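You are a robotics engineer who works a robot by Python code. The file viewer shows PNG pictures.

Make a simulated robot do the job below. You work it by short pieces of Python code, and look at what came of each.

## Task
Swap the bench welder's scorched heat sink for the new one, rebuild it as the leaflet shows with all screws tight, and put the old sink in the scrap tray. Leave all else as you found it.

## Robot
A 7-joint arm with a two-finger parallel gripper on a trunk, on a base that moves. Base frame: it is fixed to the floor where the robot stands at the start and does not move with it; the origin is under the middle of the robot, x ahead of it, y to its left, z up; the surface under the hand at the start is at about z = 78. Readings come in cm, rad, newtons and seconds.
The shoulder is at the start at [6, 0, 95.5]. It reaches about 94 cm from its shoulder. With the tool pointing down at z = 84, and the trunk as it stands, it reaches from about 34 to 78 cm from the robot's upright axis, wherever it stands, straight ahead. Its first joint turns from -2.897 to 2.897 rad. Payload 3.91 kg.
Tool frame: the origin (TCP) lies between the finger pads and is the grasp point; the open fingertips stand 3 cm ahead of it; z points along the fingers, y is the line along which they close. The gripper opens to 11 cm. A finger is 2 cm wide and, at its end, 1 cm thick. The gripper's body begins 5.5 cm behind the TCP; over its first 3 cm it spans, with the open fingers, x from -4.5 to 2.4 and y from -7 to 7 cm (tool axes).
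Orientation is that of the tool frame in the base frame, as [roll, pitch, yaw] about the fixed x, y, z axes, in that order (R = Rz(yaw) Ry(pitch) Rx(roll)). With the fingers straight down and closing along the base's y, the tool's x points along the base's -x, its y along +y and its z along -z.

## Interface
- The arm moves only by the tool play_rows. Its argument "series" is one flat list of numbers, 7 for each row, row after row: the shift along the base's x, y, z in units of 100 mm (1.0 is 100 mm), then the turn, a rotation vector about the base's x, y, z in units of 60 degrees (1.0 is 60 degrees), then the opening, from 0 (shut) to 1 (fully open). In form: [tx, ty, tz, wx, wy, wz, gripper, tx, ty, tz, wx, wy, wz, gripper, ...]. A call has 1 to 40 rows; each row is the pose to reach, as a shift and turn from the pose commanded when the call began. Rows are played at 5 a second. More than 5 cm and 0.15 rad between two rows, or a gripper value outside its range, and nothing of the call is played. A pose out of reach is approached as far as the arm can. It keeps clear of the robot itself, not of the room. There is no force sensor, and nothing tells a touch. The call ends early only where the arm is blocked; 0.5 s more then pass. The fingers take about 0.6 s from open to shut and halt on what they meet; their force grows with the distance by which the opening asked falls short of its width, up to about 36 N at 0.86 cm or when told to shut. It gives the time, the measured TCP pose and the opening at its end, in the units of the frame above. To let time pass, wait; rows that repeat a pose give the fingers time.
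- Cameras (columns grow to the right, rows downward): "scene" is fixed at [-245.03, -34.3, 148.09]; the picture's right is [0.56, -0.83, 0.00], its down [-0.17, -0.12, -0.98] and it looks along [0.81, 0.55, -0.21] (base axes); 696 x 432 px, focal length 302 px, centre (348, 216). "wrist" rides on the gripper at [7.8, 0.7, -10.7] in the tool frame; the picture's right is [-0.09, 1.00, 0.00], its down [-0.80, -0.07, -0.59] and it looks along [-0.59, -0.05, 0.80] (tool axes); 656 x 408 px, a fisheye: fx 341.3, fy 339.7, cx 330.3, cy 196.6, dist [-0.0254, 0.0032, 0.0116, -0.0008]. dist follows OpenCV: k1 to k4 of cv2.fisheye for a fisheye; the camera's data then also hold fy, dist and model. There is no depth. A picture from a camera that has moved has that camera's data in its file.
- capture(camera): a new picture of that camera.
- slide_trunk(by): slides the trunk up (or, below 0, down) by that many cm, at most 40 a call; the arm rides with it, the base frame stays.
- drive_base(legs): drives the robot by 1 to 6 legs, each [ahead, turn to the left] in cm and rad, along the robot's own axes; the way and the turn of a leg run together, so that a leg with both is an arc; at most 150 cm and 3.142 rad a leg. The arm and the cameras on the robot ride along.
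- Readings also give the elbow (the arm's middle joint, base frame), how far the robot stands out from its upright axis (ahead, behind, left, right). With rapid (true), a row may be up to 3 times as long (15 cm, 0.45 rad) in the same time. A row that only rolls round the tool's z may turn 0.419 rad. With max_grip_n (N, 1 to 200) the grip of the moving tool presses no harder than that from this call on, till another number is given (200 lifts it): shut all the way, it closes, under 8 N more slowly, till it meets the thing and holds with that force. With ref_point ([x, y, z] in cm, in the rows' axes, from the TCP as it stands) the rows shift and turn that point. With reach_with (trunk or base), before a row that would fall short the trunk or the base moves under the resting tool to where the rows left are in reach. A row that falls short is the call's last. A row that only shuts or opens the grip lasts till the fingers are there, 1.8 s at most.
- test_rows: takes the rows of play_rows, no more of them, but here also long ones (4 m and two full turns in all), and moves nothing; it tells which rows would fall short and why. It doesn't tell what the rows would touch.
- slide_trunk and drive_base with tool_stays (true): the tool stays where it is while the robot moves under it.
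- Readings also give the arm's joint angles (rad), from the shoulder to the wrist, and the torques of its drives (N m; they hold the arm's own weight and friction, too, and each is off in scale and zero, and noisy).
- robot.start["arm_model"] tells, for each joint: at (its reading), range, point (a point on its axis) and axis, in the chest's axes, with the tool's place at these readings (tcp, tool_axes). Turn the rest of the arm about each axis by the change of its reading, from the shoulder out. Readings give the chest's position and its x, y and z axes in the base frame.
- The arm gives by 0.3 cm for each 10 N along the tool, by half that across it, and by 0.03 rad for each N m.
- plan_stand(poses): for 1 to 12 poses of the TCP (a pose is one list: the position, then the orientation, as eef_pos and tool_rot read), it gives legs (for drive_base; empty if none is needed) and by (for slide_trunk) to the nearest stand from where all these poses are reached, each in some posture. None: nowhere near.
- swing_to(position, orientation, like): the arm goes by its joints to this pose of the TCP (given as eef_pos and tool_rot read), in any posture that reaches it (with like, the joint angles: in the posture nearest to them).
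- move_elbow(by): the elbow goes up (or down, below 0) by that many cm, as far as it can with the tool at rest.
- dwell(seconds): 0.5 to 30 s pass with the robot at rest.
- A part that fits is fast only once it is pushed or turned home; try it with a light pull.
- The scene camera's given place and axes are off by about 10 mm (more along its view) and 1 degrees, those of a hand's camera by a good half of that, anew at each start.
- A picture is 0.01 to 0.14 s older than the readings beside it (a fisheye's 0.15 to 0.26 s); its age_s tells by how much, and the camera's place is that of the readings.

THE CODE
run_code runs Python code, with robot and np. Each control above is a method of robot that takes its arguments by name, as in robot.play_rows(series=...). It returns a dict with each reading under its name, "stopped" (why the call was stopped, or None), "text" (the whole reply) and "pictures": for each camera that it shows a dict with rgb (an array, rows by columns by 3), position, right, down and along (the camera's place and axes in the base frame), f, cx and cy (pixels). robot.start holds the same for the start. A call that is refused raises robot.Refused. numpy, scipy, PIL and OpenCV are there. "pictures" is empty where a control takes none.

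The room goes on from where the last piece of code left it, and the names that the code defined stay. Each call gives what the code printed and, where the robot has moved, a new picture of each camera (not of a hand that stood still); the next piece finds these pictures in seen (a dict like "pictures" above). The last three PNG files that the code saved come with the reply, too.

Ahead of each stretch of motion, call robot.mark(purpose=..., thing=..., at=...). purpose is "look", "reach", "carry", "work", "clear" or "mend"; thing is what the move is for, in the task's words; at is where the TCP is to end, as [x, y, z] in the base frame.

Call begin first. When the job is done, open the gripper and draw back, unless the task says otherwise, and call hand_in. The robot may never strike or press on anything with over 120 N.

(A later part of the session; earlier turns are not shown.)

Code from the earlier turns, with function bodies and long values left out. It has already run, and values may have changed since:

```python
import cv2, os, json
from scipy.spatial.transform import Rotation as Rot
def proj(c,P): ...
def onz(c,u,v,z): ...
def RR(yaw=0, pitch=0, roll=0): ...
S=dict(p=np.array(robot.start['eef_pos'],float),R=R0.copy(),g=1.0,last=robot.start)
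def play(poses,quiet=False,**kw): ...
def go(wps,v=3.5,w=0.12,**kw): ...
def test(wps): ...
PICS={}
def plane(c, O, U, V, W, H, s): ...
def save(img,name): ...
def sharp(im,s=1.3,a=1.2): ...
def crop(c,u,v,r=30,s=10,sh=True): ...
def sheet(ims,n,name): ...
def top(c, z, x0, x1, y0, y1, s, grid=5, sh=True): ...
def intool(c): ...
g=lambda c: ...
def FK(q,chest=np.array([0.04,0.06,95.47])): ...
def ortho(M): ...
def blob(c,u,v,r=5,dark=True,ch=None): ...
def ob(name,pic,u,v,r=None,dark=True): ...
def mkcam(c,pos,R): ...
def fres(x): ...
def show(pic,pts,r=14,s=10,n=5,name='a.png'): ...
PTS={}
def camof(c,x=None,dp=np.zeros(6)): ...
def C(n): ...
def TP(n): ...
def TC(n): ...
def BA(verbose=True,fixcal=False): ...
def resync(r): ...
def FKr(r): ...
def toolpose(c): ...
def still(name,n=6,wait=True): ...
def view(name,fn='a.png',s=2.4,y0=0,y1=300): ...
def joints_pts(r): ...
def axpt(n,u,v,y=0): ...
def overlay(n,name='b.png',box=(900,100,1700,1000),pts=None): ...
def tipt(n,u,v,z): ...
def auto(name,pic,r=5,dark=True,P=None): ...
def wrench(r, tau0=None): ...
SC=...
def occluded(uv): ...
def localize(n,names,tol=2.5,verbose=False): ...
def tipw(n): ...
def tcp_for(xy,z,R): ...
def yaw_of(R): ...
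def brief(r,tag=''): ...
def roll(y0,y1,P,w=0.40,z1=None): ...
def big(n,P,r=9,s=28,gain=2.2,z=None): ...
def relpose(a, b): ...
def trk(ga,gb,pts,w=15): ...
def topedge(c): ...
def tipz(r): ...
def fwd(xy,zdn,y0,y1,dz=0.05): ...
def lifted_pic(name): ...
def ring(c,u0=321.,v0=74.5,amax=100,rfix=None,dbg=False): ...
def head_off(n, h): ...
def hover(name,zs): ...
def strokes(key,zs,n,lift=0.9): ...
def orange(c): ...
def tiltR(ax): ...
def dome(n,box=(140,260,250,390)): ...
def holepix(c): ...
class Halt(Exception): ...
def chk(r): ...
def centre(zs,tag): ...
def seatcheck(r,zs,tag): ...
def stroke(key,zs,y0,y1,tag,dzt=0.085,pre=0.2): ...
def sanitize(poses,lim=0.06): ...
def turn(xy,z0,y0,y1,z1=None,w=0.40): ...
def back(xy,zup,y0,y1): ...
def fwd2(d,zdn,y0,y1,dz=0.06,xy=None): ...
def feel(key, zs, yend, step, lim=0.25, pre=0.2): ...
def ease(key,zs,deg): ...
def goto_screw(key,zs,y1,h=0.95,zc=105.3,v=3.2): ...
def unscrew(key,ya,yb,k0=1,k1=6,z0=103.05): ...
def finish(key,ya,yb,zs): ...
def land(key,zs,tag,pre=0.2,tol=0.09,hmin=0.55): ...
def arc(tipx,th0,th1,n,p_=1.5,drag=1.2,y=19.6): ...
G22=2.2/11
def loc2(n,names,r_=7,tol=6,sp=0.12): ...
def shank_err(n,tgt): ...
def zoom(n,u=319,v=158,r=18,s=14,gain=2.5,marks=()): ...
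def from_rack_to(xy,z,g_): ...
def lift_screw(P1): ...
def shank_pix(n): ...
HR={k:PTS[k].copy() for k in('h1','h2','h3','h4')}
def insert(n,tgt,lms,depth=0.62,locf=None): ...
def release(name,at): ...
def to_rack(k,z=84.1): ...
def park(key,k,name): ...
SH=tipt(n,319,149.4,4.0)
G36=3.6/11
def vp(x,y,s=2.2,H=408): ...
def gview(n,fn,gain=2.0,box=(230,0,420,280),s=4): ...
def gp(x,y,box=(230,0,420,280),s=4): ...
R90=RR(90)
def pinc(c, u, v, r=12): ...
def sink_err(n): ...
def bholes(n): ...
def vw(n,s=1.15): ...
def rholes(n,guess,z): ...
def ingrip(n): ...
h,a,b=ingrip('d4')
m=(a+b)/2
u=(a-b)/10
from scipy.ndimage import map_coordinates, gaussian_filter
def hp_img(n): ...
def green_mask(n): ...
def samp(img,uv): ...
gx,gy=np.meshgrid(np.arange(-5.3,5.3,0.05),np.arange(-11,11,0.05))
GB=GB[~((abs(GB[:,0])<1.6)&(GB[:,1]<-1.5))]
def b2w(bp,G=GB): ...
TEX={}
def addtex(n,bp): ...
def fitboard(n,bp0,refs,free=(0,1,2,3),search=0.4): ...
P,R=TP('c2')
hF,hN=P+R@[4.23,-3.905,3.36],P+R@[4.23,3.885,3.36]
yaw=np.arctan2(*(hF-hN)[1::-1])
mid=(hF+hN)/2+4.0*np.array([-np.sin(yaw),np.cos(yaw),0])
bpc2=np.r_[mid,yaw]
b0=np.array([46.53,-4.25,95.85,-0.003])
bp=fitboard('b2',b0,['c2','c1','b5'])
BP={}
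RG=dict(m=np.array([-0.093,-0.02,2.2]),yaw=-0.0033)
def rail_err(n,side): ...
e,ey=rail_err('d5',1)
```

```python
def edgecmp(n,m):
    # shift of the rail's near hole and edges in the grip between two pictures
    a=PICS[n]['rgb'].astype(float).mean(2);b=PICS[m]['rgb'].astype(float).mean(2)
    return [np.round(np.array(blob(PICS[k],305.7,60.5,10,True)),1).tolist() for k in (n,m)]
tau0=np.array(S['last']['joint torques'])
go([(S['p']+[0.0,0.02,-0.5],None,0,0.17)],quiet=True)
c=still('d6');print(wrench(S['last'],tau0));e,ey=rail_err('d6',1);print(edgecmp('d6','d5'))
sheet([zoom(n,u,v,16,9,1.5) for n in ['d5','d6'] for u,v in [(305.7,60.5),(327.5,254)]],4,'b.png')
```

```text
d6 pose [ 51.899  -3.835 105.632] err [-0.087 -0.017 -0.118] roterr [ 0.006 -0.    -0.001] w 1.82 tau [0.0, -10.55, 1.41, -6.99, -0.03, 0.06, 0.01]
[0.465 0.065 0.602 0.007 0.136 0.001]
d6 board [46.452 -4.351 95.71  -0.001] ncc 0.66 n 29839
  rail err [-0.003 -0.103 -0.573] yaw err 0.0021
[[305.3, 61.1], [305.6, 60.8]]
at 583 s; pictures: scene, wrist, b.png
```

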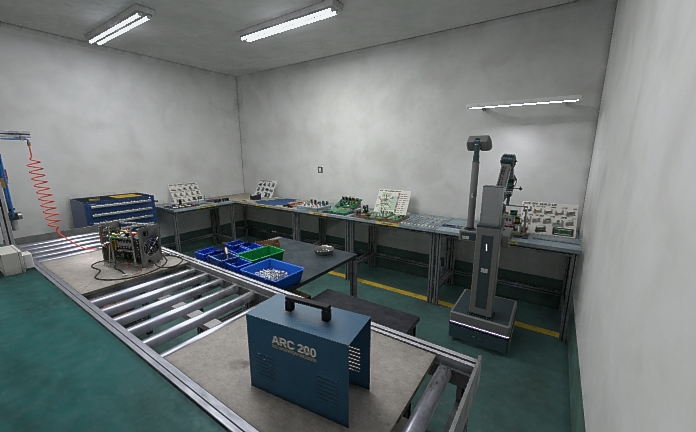

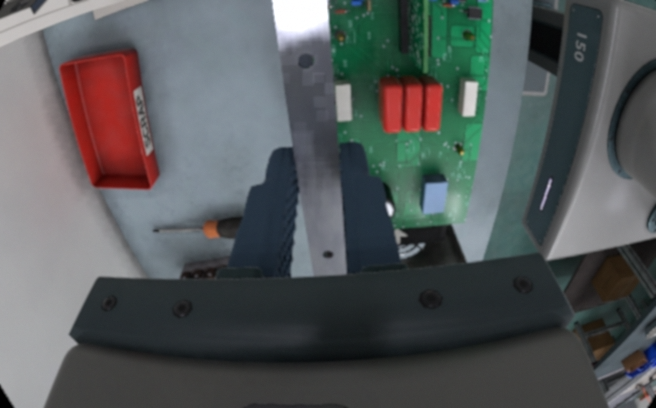

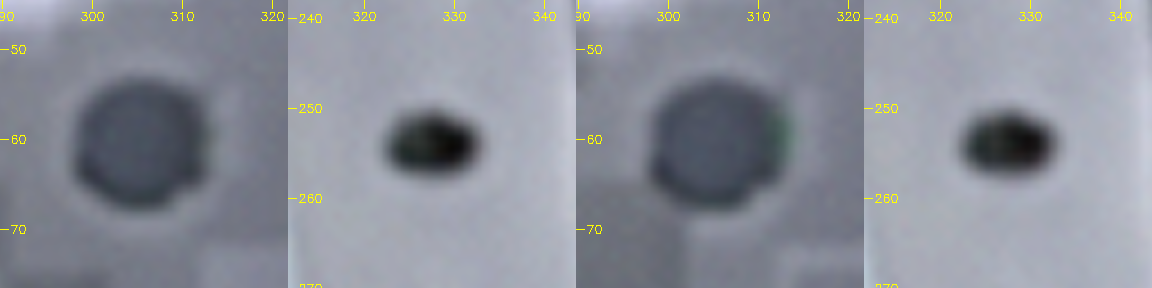

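```python
go([(S['p']+[0.0,-0.06,-0.42],None,0,0.17)],quiet=True)
c=still('d7');print(wrench(S['last'],tau0));e,ey=rail_err('d7',1)
go([(S['p']+np.r_[0.5*e[:2],e[2]-0.15],None,0,0.12)],quiet=True)
c=still('d8');print(wrench(S['last'],tau0));e,ey=rail_err('d8',1)
sheet([zoom(n,u,v,16,9,1.5) for n in ['d7','d8'] for u,v in [(305.7,60.5),(327.5,254)]],4,'b.png')
```

```text
d7 pose [ 51.915  -3.894 105.35 ] err [-0.072 -0.016  0.02 ] roterr [ 0.007 -0.003 -0.003] w 1.82 tau [0.06, -9.91, 1.32, -5.99, -0.16, 0.49, -0.09]
[-0.309 -0.188 -0.872 -0.033  0.404  0.103]
d7 board [46.505 -4.378 95.716 -0.   ] ncc 0.67 n 29816
  rail err [ 0.029 -0.073 -0.285] yaw err 0.0044
d8 pose [ 51.917  -3.98  104.971] err [-0.084 -0.066  0.076] roterr [ 0.006 -0.001 -0.003] w 1.82 tau [-0.06, -9.44, 1.33, -5.52, 0.03, 0.08, -0.06]
[-0.87   0.145 -3.331  0.118 -0.117  0.069]
d8 board [46.503 -4.394 95.691 -0.001] ncc 0.65 n 29643
  rail err [ 0.028 -0.002  0.069] yaw err 0.0035
at 586 s; pictures: scene, wrist, b.png
```

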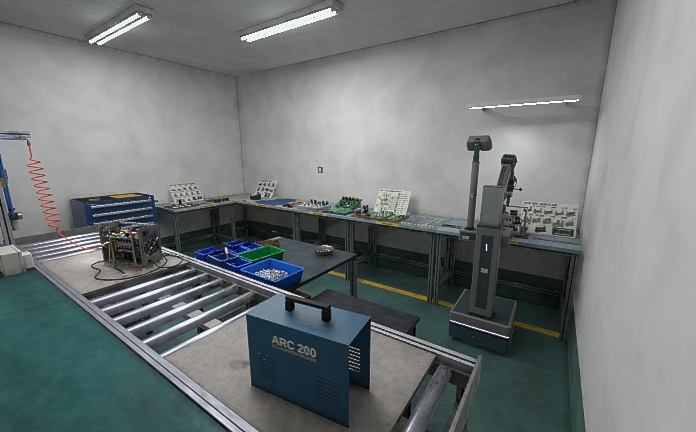

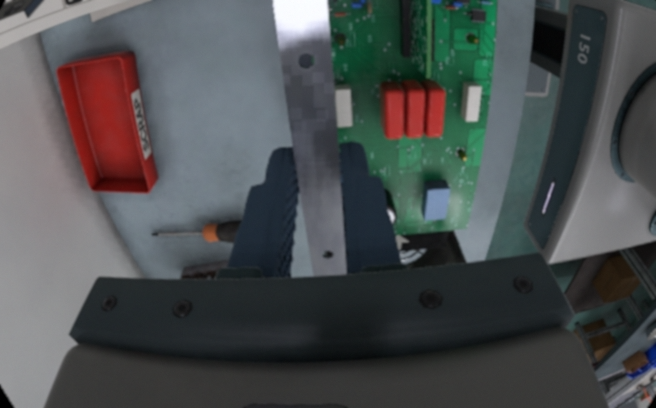

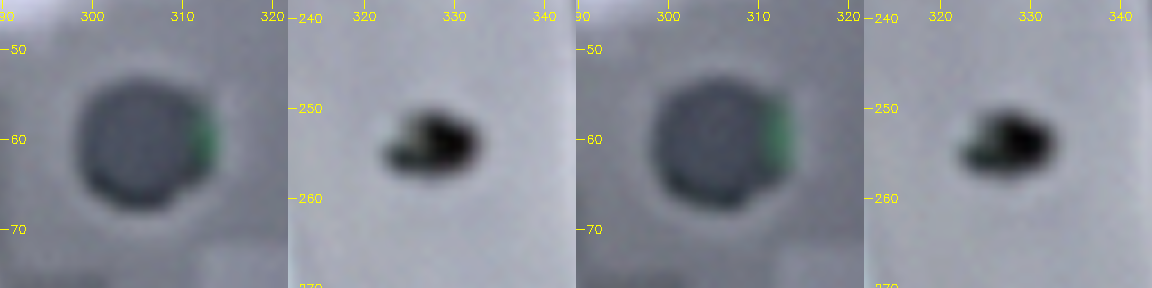

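```python
robot.mark(purpose='clear',thing='rail',at=[52,-3.9,107.5])
P0=S['p']+[0,0,0.05]
play([(P0,R90,0.0),(P0,R90,G36)],quiet=True)
robot.mark(purpose='reach',thing='rail',at=[42.85,-42.05,81.25])
go([(P0+[0,0,2.2],None,G36,1.2),((51,-7,108.6),None,G36),((48.5,-14,108.6),None,G36)],v=3.0)
c=still('d9');view('d9','a.png',2.2,0,408)
p=SC['FR'];sheet([top(C('d9'),102.85,p[0]-2,p[0]+2,p[1]-2,p[1]+2,150,grid=1),top(C('d9'),102.7,39,43,p[1]-2,p[1]+2,150,grid=1)],2,'b.png')
```

```text
t 588.7 pos [48.51, -14.27, 108.81] err [ 0.01 -0.27  0.21] roterr [ 0.006 -0.003 -0.003] w 3.59 
 q [0.937, 0.068, 0.576, 2.026, -0.033, 1.058, -1.915] tau [-0.3, -9.93, 1.01, -6.78, -0.14, 0.09, 0.02]
d9 pose [ 48.424 -14.201 108.849] err [-0.076 -0.201  0.249] roterr [ 0.006 -0.002 -0.002] w 3.59 tau [-0.14, -9.31, 0.75, -6.53, -0.02, 0.03, 0.05]
at 589 s; pictures: scene, wrist, a.png, b.png
```

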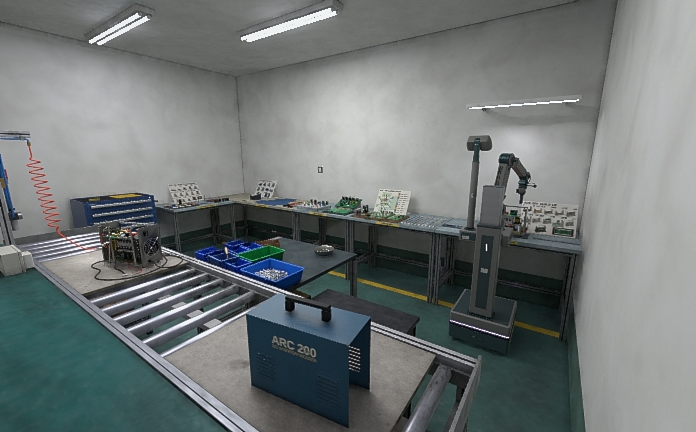

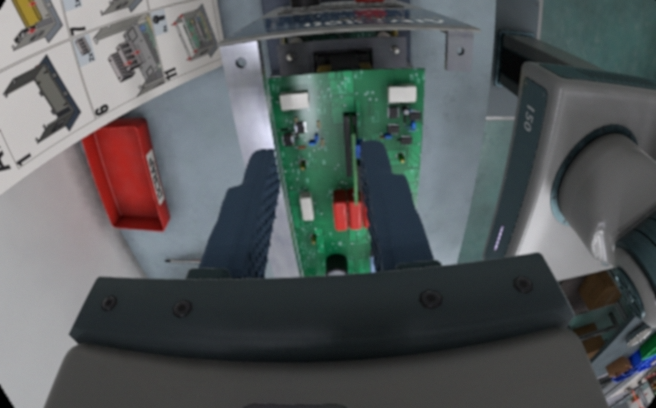

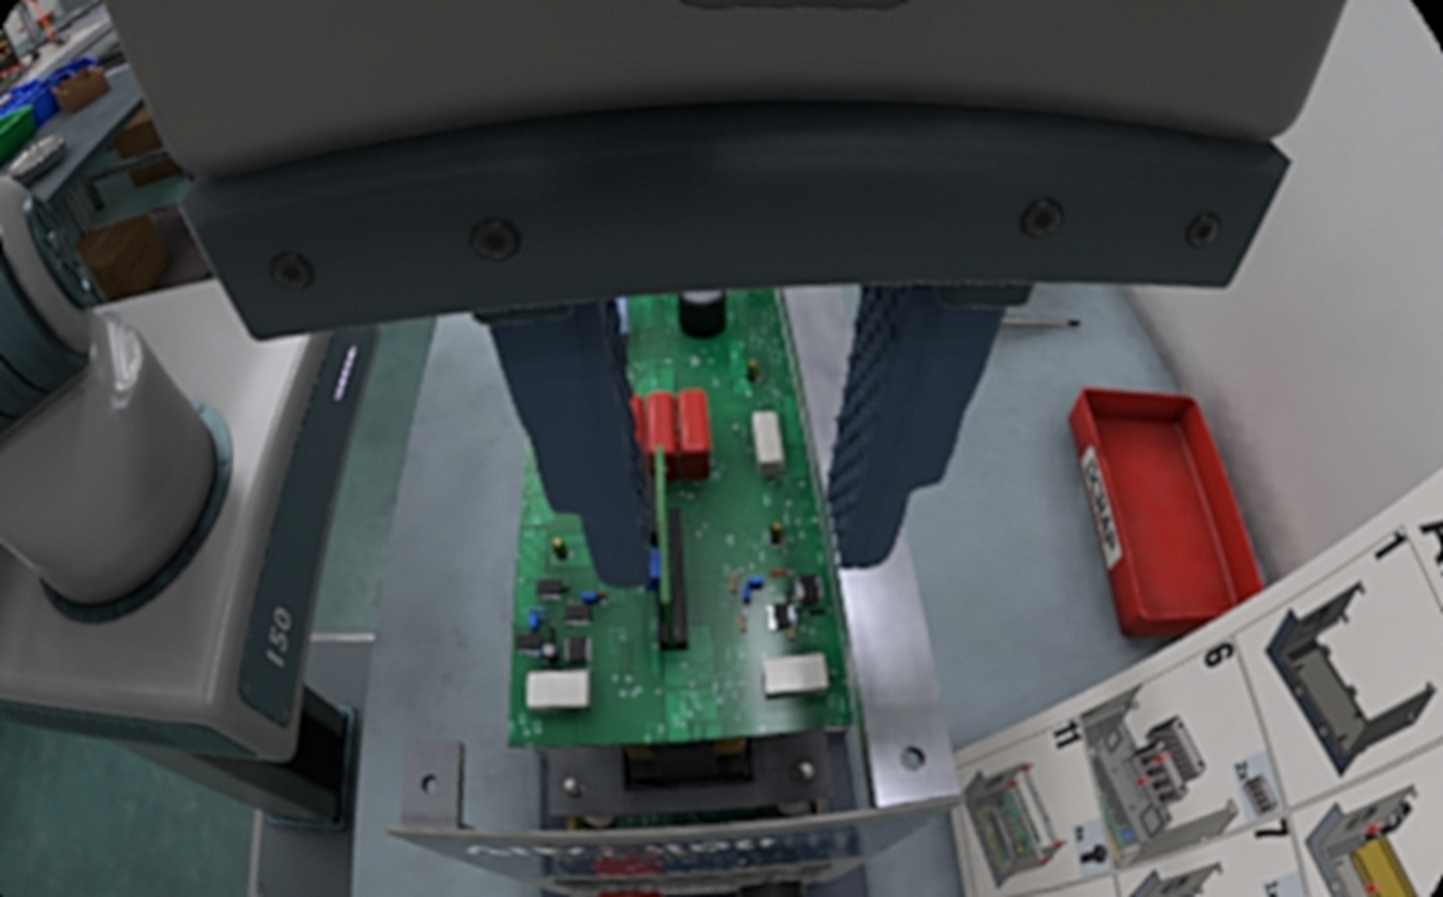

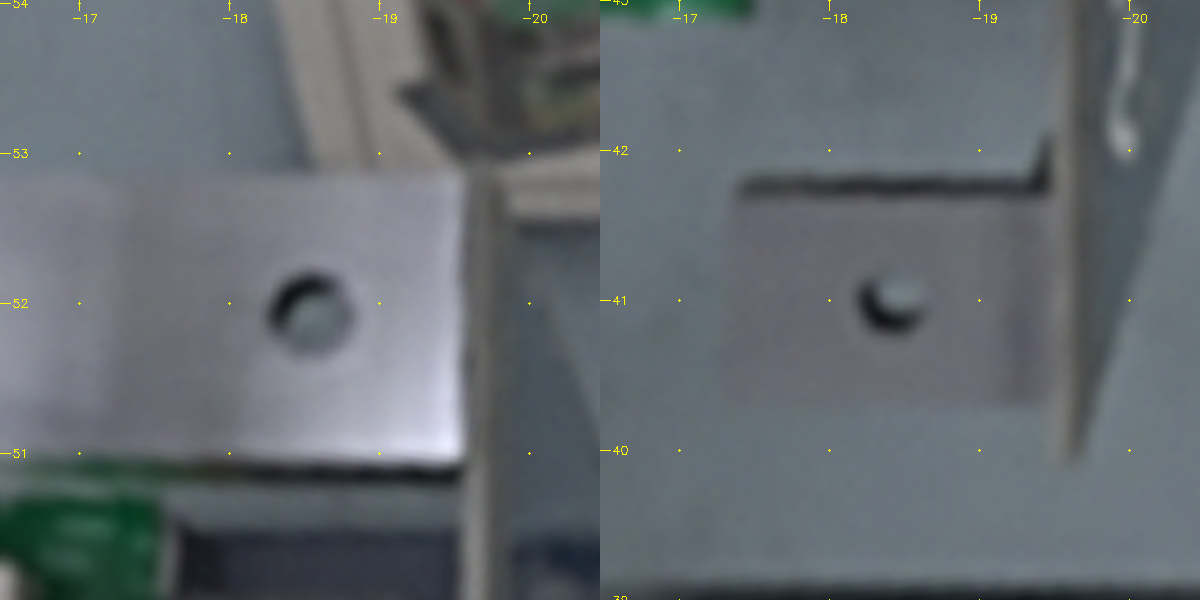

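```python
go([((45.5,-28,106.5),None,G36),((43.2,-40,95),None,G36),((42.9,-42,88),None,G36),((42.9,-42.05,84.3),None,G36,1.8)],v=3.4)
c=still('e1')
h=rholes('e1',[(42.85,-47.05),(42.85,-37.05)],79.08);W=[onz(C('e1'),*a,79.08) for a in h];print(h,W)
show('e1',h,name='b.png')
```

```text
t 592.8 pos [42.9, -42.03, 84.28] err [ 0.    0.02 -0.02] roterr [ 0.006 -0.002 -0.004] w 3.59 
 q [1.196, 0.766, 0.326, 1.782, -0.365, 0.658, -2.229] tau [0.38, -20.96, 2.27, -4.68, -0.09, -0.05, -0.1]
e1 pose [ 42.881 -42.112  84.293] err [-0.019 -0.062 -0.007] roterr [ 0.006 -0.002 -0.001] w 3.59 tau [0.19, -21.36, 2.78, -4.88, -0.01, 0.04, 0.0]
[array([308.39,  46.46]), array([326.3 , 217.28])] [array([ 42.932, -46.98 ,  79.08 ]), array([ 42.979, -36.998,  79.08 ])]
at 593 s; pictures: scene, wrist, b.png
```

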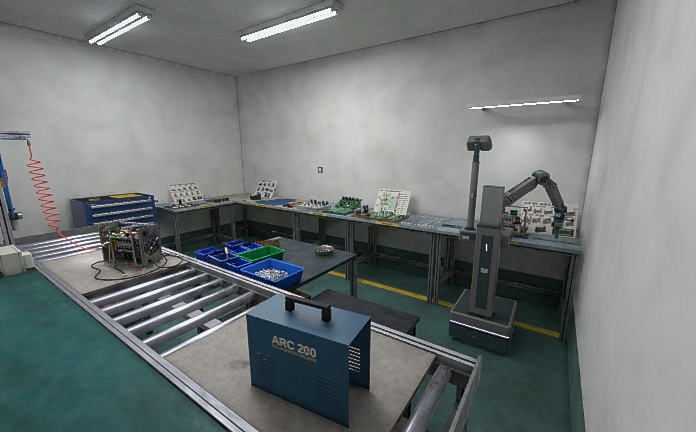

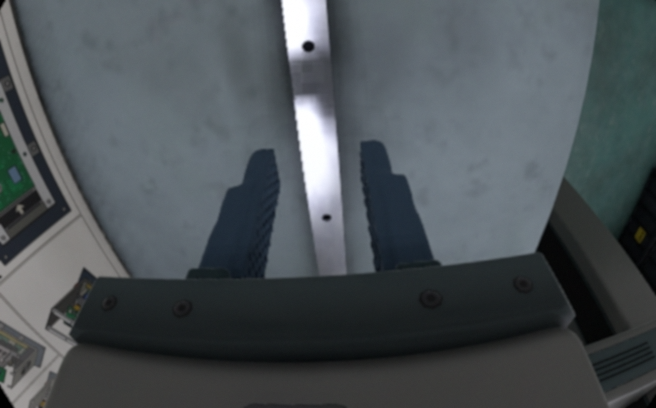

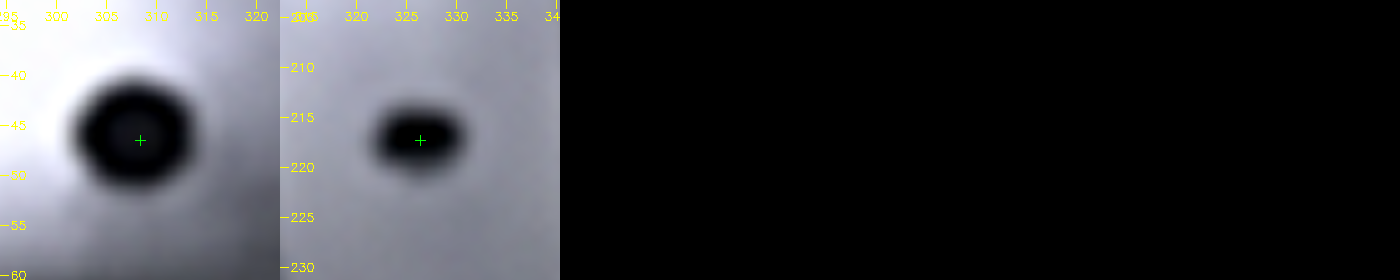

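```python
from scipy.optimize import brentq
def ingrip2(n):
    c=PICS[n];h=[np.array(blob(c,305.6,58,10,True)),np.array(blob(c,327.1,253,8,True))];cc=C(n)
    z=brentq(lambda z:np.linalg.norm(onz(cc,*h[0],z)-onz(cc,*h[1],z))-10.0,TP(n)[0][2]-4,TP(n)[0][2])
    P,R=TP(n);a,b=[R.T@(onz(cc,*x,z)-P) for x in h];print(n,h,'z',round(z,2),'mid',(a+b)/2,'dir',(a-b)/10);return a,b
for n in ['d3','ra2','rb2']: ingrip2(n)
go([((42.98,-41.97,81.9),None,G36,1.3),((42.98,-41.97,81.25),None,G36,0.6)],quiet=True)
P0=S['p'].copy()
r=play([(P0,R90,0.0)],max_grip_n=20)
c=still('e2');a,b=ingrip2('e2')
assert 1.7<c['w']<1.95
robot.mark(purpose='carry',thing='rail',at=[41.0,-3.8,105.0])
go([(P0+[0,0,2.2],None,0,1.2),((42.7,-41.5,100),None,0),((42.4,-37.5,107.5),None,0),((41.9,-28,109.3),None,0),((41.1,-6,109.0),None,0),((41.03,-3.75,108.2),None,0,1.2),((41.03,-3.75,106.75),None,0,0.7)],v=3.3)
c=still('e3');view('e3','a.png',2.2,0,408)
sheet([zoom(n,u,v,16,9,1.5) for n in ['e2','e3'] for u,v in [(305.7,60.5),(327.5,254)]],4,'b.png')
```

```text
d3 [array([305.87,  60.47]), array([327.51, 254.09])] z 79.11 mid [-0.074 -0.015  2.147] dir [ 1.     0.004 -0.007]
ra2 [array([305.31,  58.25]), array([327.04, 254.23])] z 102.83 mid [ 0.029 -0.027  2.058] dir [ 1.     0.005 -0.003]
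rb2 [array([305.61,  59.24]), array([327.31, 254.49])] z 102.79 mid [-0.018 -0.019  2.09 ] dir [ 1.     0.004 -0.001]
t 595.6 pos [43.11, -42.03, 81.2] err [ 0.13 -0.06 -0.05] roterr [ 0.006 -0.003 -0.001] w 1.83 
 q [1.175, 0.826, 0.302, 1.777, -0.387, 0.602, -2.21] tau [-0.05, -20.96, 2.46, -4.69, -0.04, -0.06, 0.02]
e2 pose [ 42.994 -41.983  81.174] err [ 0.014 -0.013 -0.076] roterr [ 0.006 -0.001 -0.002] w 1.83 tau [0.53, -21.04, 2.66, -4.92, 0.03, 0.16, -0.11]
e2 [array([305.84,  60.29]), array([327.38, 253.52])] z 78.98 mid [-0.078 -0.021  2.195] dir [ 1.     0.004 -0.006]
t 601.7 pos [41.11, -3.86, 106.78] err [ 0.08 -0.11  0.03] roterr [ 0.003 -0.001 -0.   ] w 1.83 
 q [1.058, -0.264, 0.791, 2.335, 0.225, 1.004, -1.974] tau [0.08, -2.71, -1.44, -6.93, 0.05, 0.08, -0.02]
e3 pose [ 40.927  -3.78  106.771] err [-0.103 -0.03   0.021] roterr [ 0.003 -0.002 -0.001] w 1.83 tau [-0.03, -1.94, -1.41, -6.9, 0.0, 0.03, 0.0]
at 602 s; pictures: scene, wrist, a.png, b.png
```

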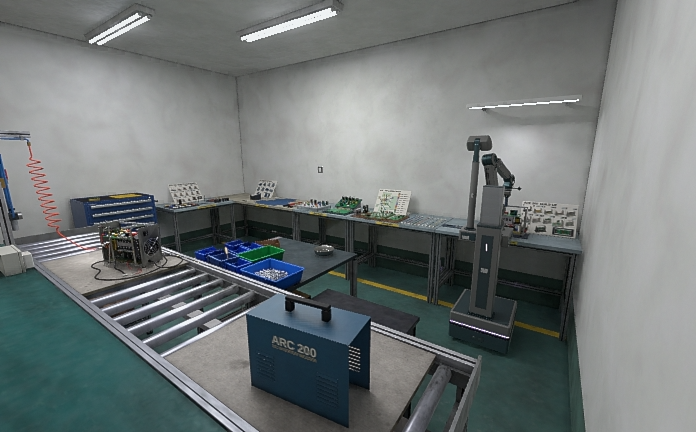

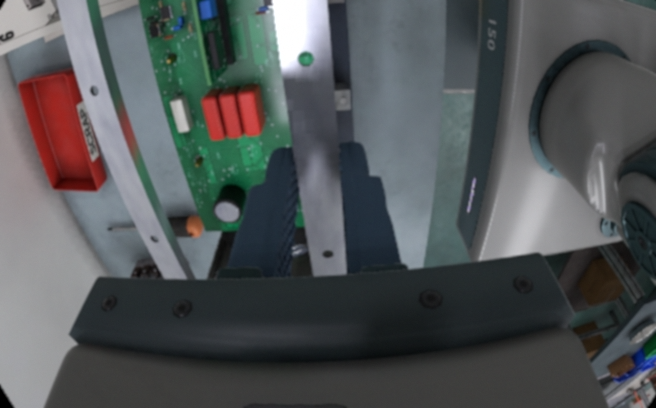

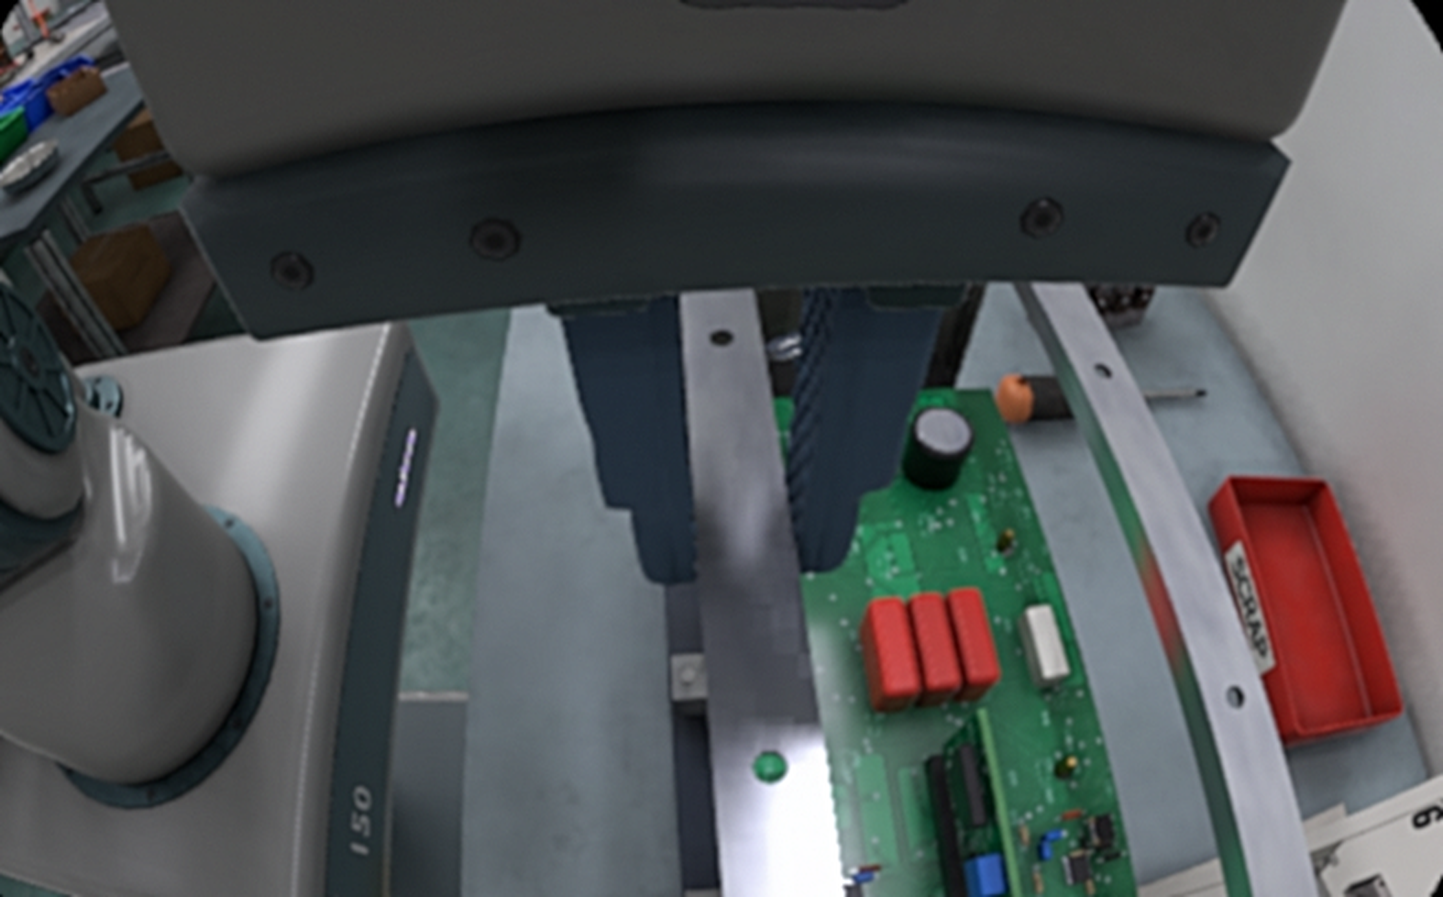

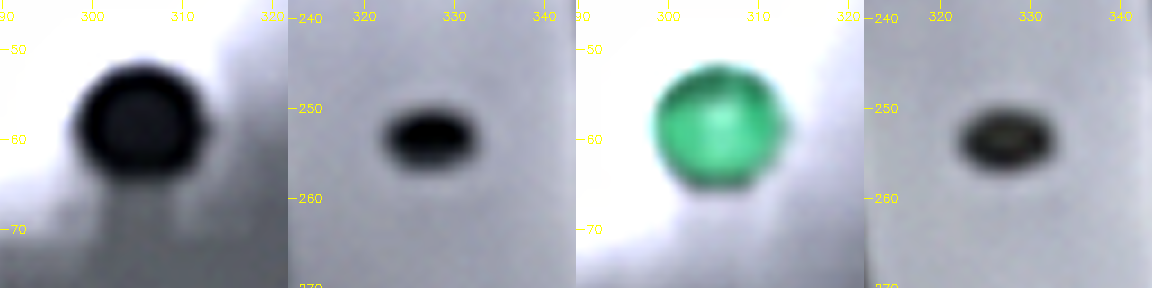

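```python
cc=C('e2');h=[(305.5,58.8),(327.3,253.5)]
z=brentq(lambda z:np.linalg.norm(onz(cc,*h[0],z)-onz(cc,*h[1],z))-10.0,77,81)
P,R=TP('e2');a,b=[R.T@(onz(cc,*x,z)-P) for x in h];print(z,(a+b)/2,(a-b)/10)
RG=dict(m=(a+b)/2,yaw=-0.0038)
def rail_err(n,side):
    b=fitboard(n,b0+[0,0,-0.15,0],['c2','c1','b5','b2']);P,R=TP(n);c_=P+R@RG['m']
    tgt=np.array([b[0]+side*5.495-0.03,b[1]+0.56-side*5.5*0.003,b[2]+7.15]);e=tgt-c_
    yw=Rot.from_matrix(R@R90.T).as_rotvec()[2]+RG['yaw'];ey=(b[3]-0.001)-yw
    print('  rail err',e,'yaw err %.4f'%ey);return e,ey
e,ey=rail_err('e3',-1)
go([(S['p']+np.r_[0.6*e[:2],e[2]+1.15],None,0,0.3)],quiet=True)
c=still('e4');e,ey=rail_err('e4',-1)
```

```text
79.05042662517998 [-0.003 -0.02   2.124] [ 1.     0.004 -0.006]
e3 board [46.584 -4.346 95.729  0.001] ncc 0.66 n 22876
  rail err [ 0.109  0.002 -1.769] yaw err 0.0046
e4 pose [ 41.074  -3.781 106.16 ] err [-0.021 -0.032  0.029] roterr [ 0.003 -0.001 -0.   ] w 1.83 tau [-0.11, -1.88, -1.16, -6.67, -0.02, 0.07, 0.01]
e4 board [46.578 -4.362 95.682  0.002] ncc 0.65 n 22410
  rail err [-0.044 -0.014 -1.205] yaw err 0.0046
at 604 s; pictures: scene, wrist
```

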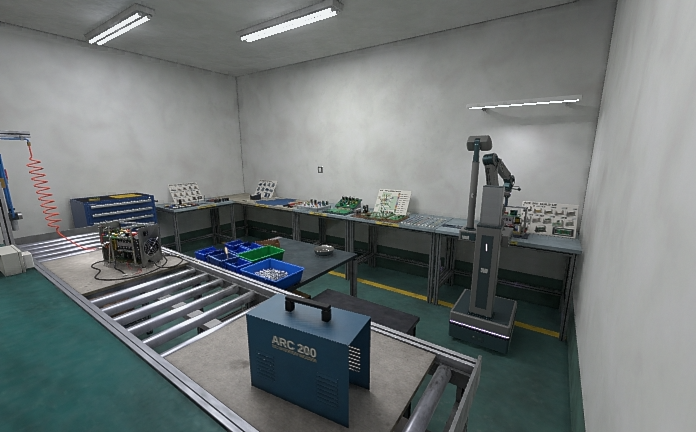

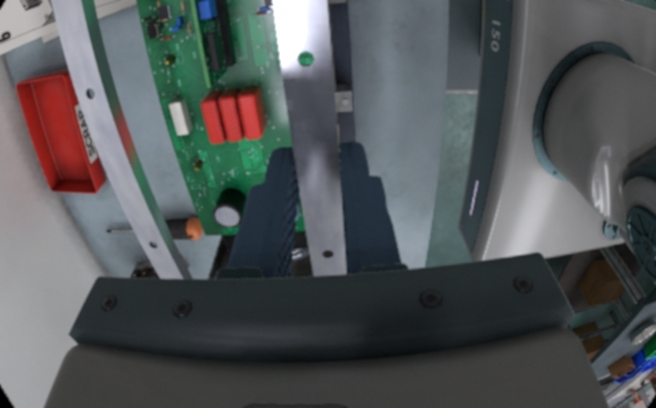

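```python
ims=[]
for n,xs in [('ra2',41.0),('ra3',41.0),('e3',52.0),('e4',52.0)]:
    W=[]
    for y in [-8.75,1.25]:
        uv=proj(C(n),[xs,y,102.83]);o=blob(PICS[n],*uv,8,True);W.append(onz(C(n),*o,102.83));ims.append(zoom(n,*o,10,12,1.4,[W[-1]]))
    W=np.array(W);d=W[1]-W[0];P,R=TP(n)
    print(n,W.round(3).tolist(),'len %.3f yaw %.4f'%(np.linalg.norm(d),-d[0]/d[1]),'tool',Rot.from_matrix(R@(R90 if n[0]=='e' else RR(-90)).T).as_rotvec())
sheet(ims,4,'b.png')
```

```text
ra2 [[40.892, -8.768, 102.83], [40.973, 1.237, 102.83]] len 10.005 yaw -0.0081 tool [-0.003 -0.001  0.   ]
ra3 [[40.927, -8.694, 102.83], [41.03, 1.308, 102.83]] len 10.002 yaw -0.0102 tool [-0.004  0.001  0.001]
e3 [[52.021, -8.818, 102.83], [52.065, 1.234, 102.83]] len 10.052 yaw -0.0044 tool [ 0.003 -0.002 -0.001]
e4 [[51.969, -8.845, 102.83], [52.001, 1.18, 102.83]] len 10.025 yaw -0.0032 tool [ 0.003 -0.001 -0.   ]
at 604 s; pictures: b.png
```

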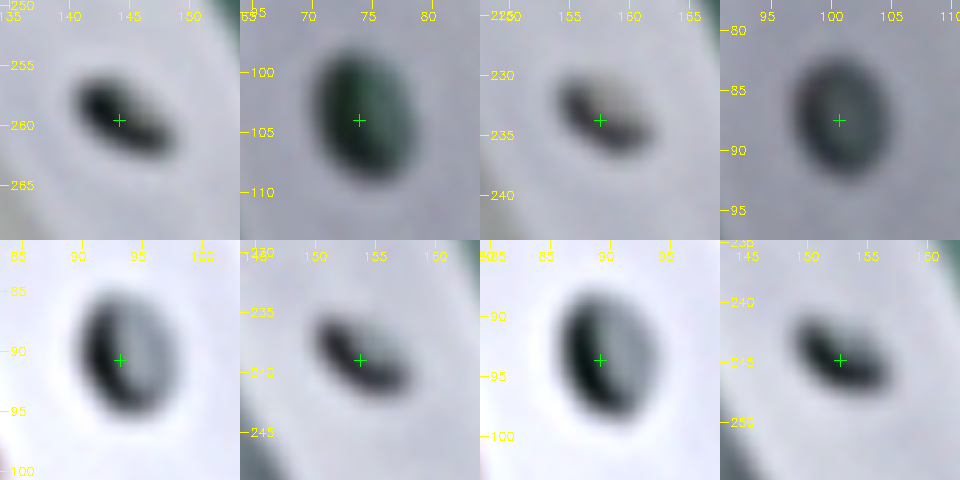

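```python
tau0=np.array(S['last']['joint torques'])
Rr=Rot.from_rotvec([0,0,0.002]).as_matrix()@R90
go([(S['p']+[-0.02,-0.015,-0.6],Rr,0,0.17)],quiet=True)
c=still('e5');print(wrench(S['last'],tau0));e,ey=rail_err('e5',-1)
sheet([zoom(n,u,v,16,9,1.2) for n in ['e4','e5'] for u,v in [(305.7,60.5),(327.5,254)]],4,'b.png')
```

```text
e5 pose [ 41.092  -3.81  105.505] err [ 0.017 -0.046 -0.026] roterr [ 0.003 -0.002 -0.004] w 1.83 tau [0.52, -2.16, -1.78, -6.66, -0.39, -0.2, -0.08]
[-1.468 -2.149  0.121 -0.023 -0.406  0.088]
e5 board [46.611 -4.365 95.709  0.001] ncc 0.65 n 22495
  rail err [-0.03   0.012 -0.522] yaw err 0.0053
at 605 s; pictures: scene, wrist, b.png
```

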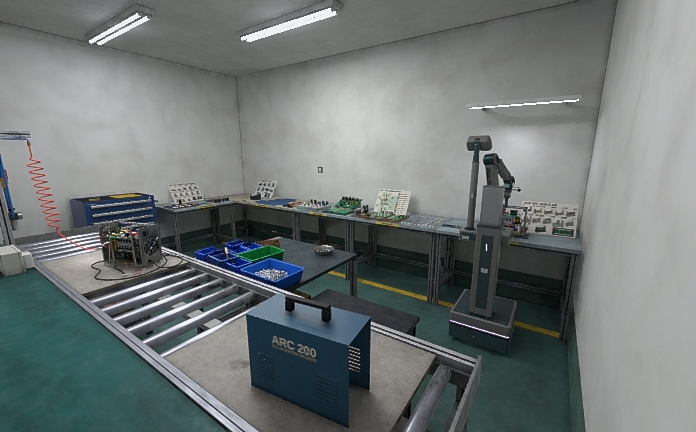

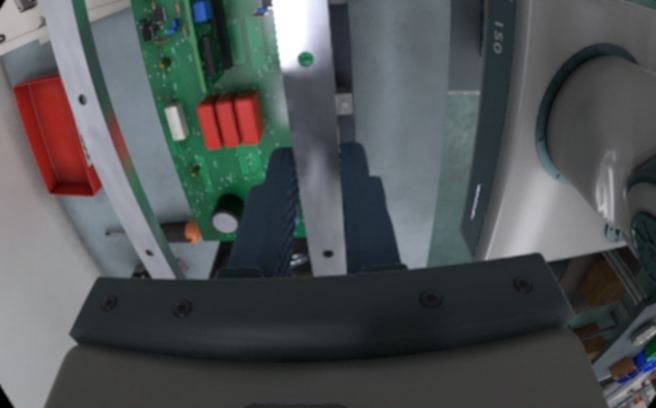

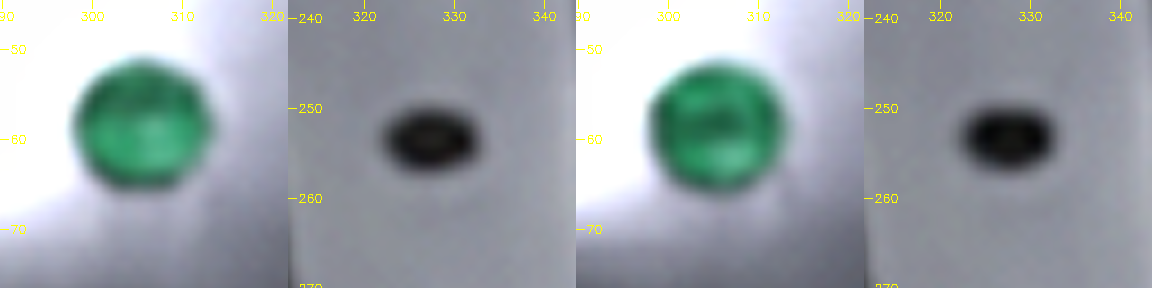

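```python
go([(S['p']+[-0.015,0.0,-0.68],R90,0,0.17)],quiet=True)
c=still('e6');print(wrench(S['last'],tau0));e,ey=rail_err('e6',-1)
sheet([zoom(n,u,v,16,9,1.2) for n in ['e5','e6'] for u,v in [(305.7,60.5),(327.5,254)]],4,'b.png')
print(SH,HR,SC)
```

```text
e6 pose [ 40.923  -3.853 104.975] err [-0.138 -0.089  0.124] roterr [ 0.006 -0.003 -0.002] w 1.83 tau [0.2, -1.71, -1.09, -4.99, -0.3, 0.15, -0.02]
[-2.675 -0.263 -3.564 -0.218 -0.355  0.026]
e6 board [46.54  -4.405 95.735 -0.   ] ncc 0.65 n 23687
  rail err [0.066 0.009 0.034] yaw err 0.0044
[0.123 0.005 4.   ] {'h1': array([44.689, 23.733, 79.362]), 'h2': array([44.723, 27.734, 79.355]), 'h3': array([44.76 , 31.722, 79.35 ]), 'h4': array([44.776, 35.727, 79.342])} {'FL': array([52.13, 10.94]), 'FR': array([ 52.02, -18.47]), 'NR': array([ 41.01, -18.41]), 'NL': array([41.13, 10.97])}
at 607 s; pictures: scene, wrist, b.png
```

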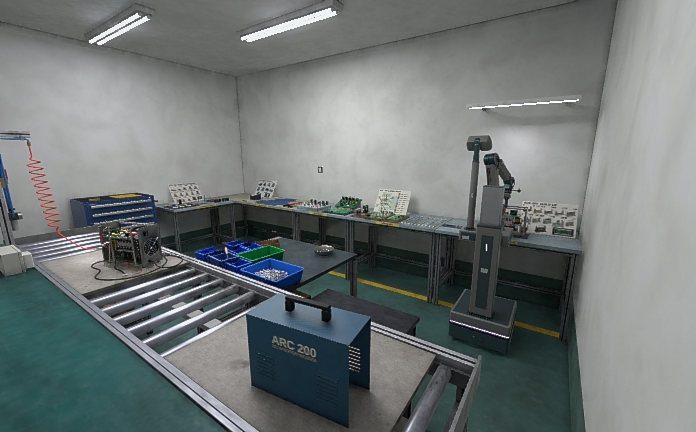

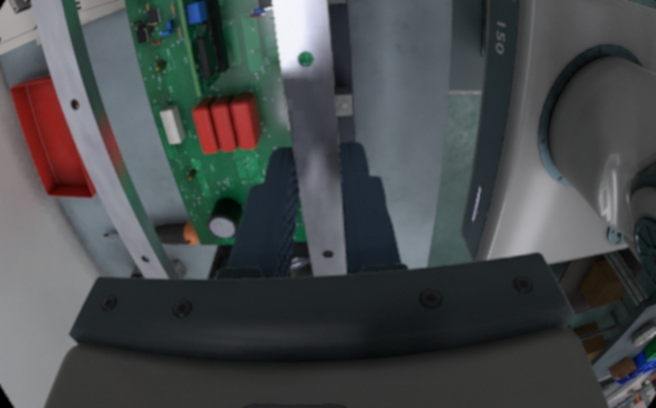

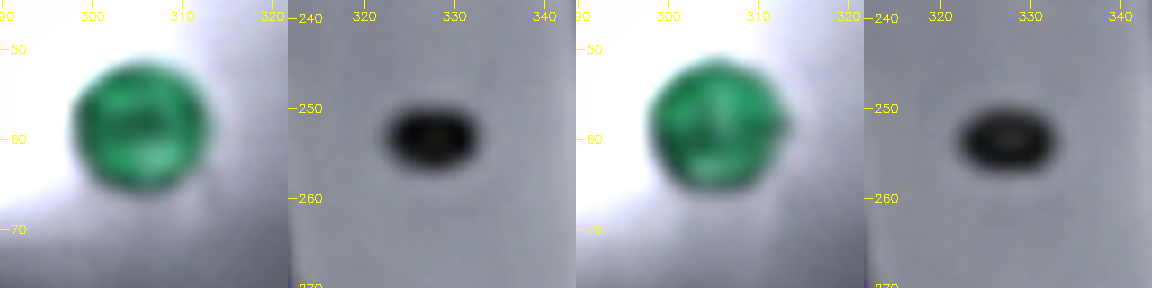

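```python
robot.mark(purpose='clear',thing='rail',at=[41,-3.8,107.5])
P0=S['p']+[0,0,0.08]
play([(P0,R90,0.0),(P0,R90,G36)],quiet=True)
robot.mark(purpose='reach',thing='screw',at=[44.7,23.75,82.65])
go([(P0+[0,0,2.3],None,G36,1.2),((42,1,109.5),RR(65),G36),((44.5,15.5,110),RR(0),G22)],v=3.0,w=0.14)
c=still('f1');view('f1','a.png',2.2,0,408)
sheet([top(C('f1'),102.85,p[0]-2,p[0]+2,p[1]-2,p[1]+2,150,grid=1) for p in (SC['NL'],SC['FL'])],2,'b.png')
print(S['last']['joint angles'],S['last']['elbow'])
```

```text
t 611.3 pos [44.68, 15.5, 109.94] err [ 0.18  0.   -0.06] roterr [-0.007 -0.003 -0.002] w 2.22 
 q [1.358, -0.761, 1.26, 2.091, 0.726, 1.389, -0.36] tau [-0.27, 10.5, -5.91, -5.14, 0.03, -0.03, -0.05]
f1 pose [ 44.675  15.452 109.902] err [ 0.175 -0.048 -0.098] roterr [-0.006 -0.003  0.   ] w 2.22 tau [-0.02, 10.44, -5.87, -5.26, -0.02, 0.06, -0.04]
[1.358, -0.761, 1.26, 2.091, 0.726, 1.388, -0.361] [11.21, 25.56, 133.61]
at 612 s; pictures: scene, wrist, a.png, b.png
```

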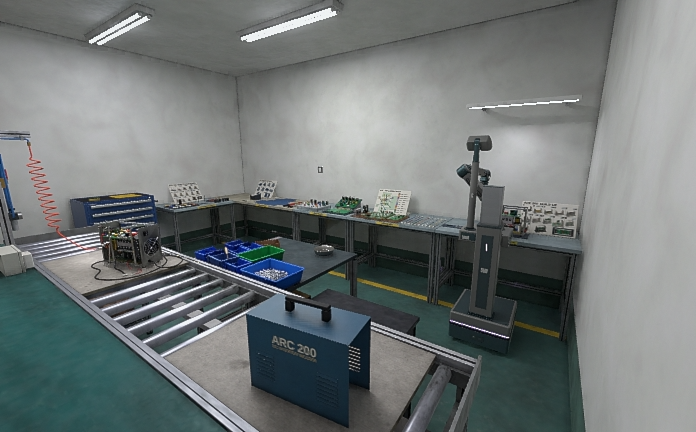

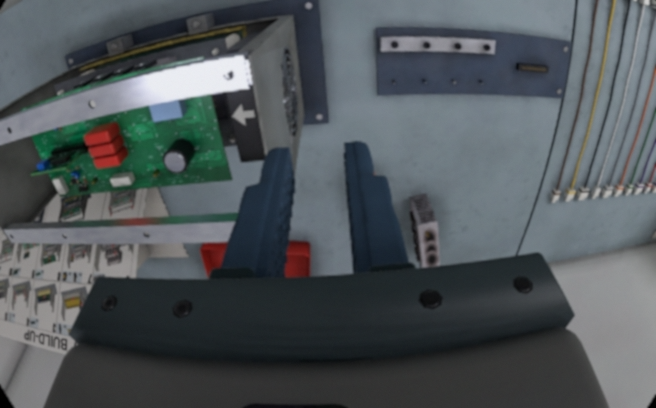

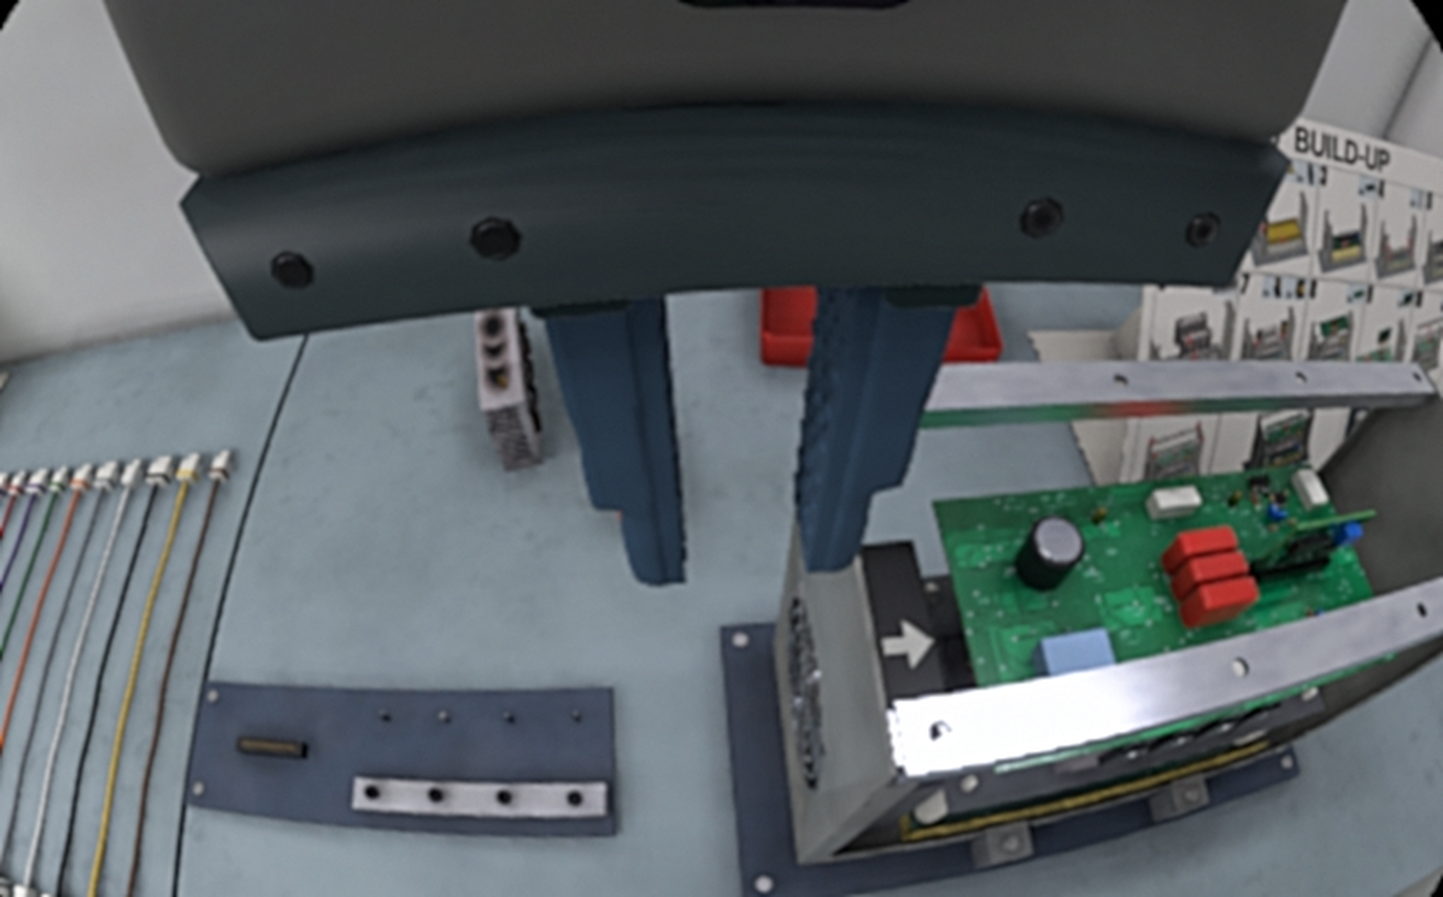

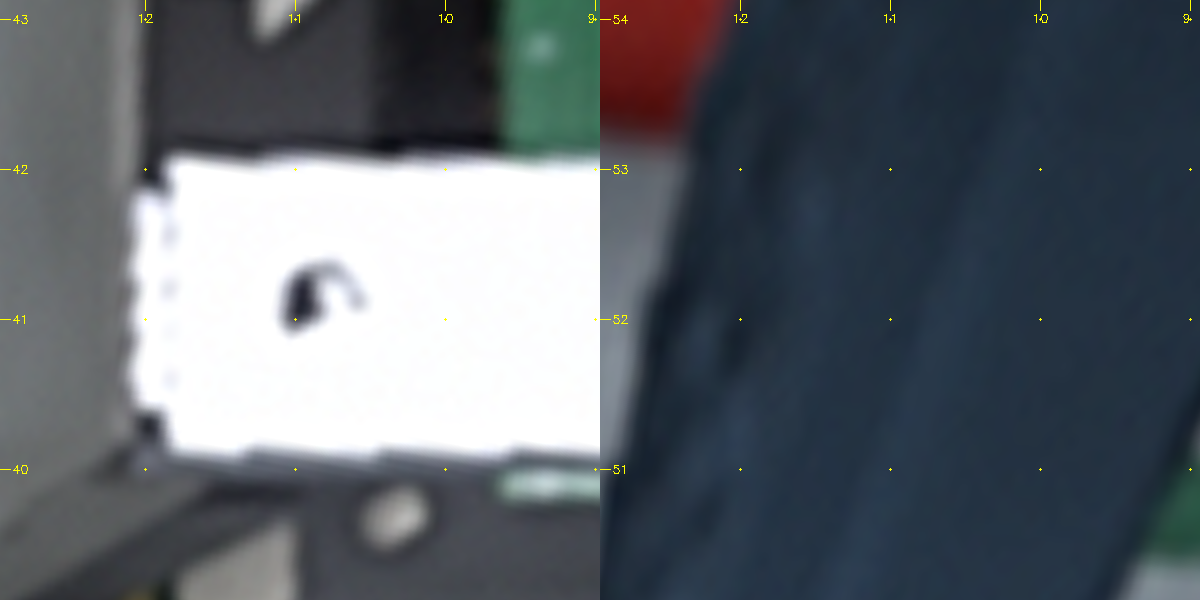

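```python
b=fitboard('f1',b0+[0,0,-0.15,0],['c2','c1','b5','b2'])
ims=[]
for xs,ys in [(41.05,[1.25,-8.75]),(52.0,[1.25,-8.75,-18.45])]:
    for y in ys:
        uv=proj(C('f1'),[xs,y,102.85]);ims.append(zoom('f1',*uv,10,12,1.0,[[xs,y,102.85]]))
uv=proj(C('f1'),[41.12,10.95,102.85]);cc=dict(PICS['f1']);o=crop(cc,*uv,10,12,sh=False);ims.append(o)
for n in ['r1','r2','r3','r5','rNR','rFR']:
    ims.append(zoom(n,319,158,15,8,2.5))
sheet(ims,6,'a.png')
for k in ['boltC','boltD']:
    uv=proj(C('f1'),PTS[k]);print(k,np.array(blob(PICS['f1'],*uv,7,False))-uv)
```

```text
f1 board [46.658 -4.541 95.644  0.002] ncc 0.51 n 24872
boltC [-0.298  0.015]
Traceback (most recent call last):
  File "code146", line 12, in <module>
    uv=proj(C('f1'),PTS[k]);print(k,np.array(blob(PICS['f1'],*uv,7,False))-uv)
                                             ~~~~^^^^^^^^^^^^^^^^^^^^^^^^
  File "code11", line 24, in blob
    bg=np.median(W[ring]); D=(bg-W) if dark else (W-bg); D=D*(d<=r); w=np.clip(D-0.3*D.max(),0,None); w=np.minimum(w,0.4*D.max())
                 ~^^^^^^
IndexError: boolean index did not match indexed array along axis 0; size of axis is 0 but size of corresponding boolean axis is 15
at 612 s; pictures: a.png
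```

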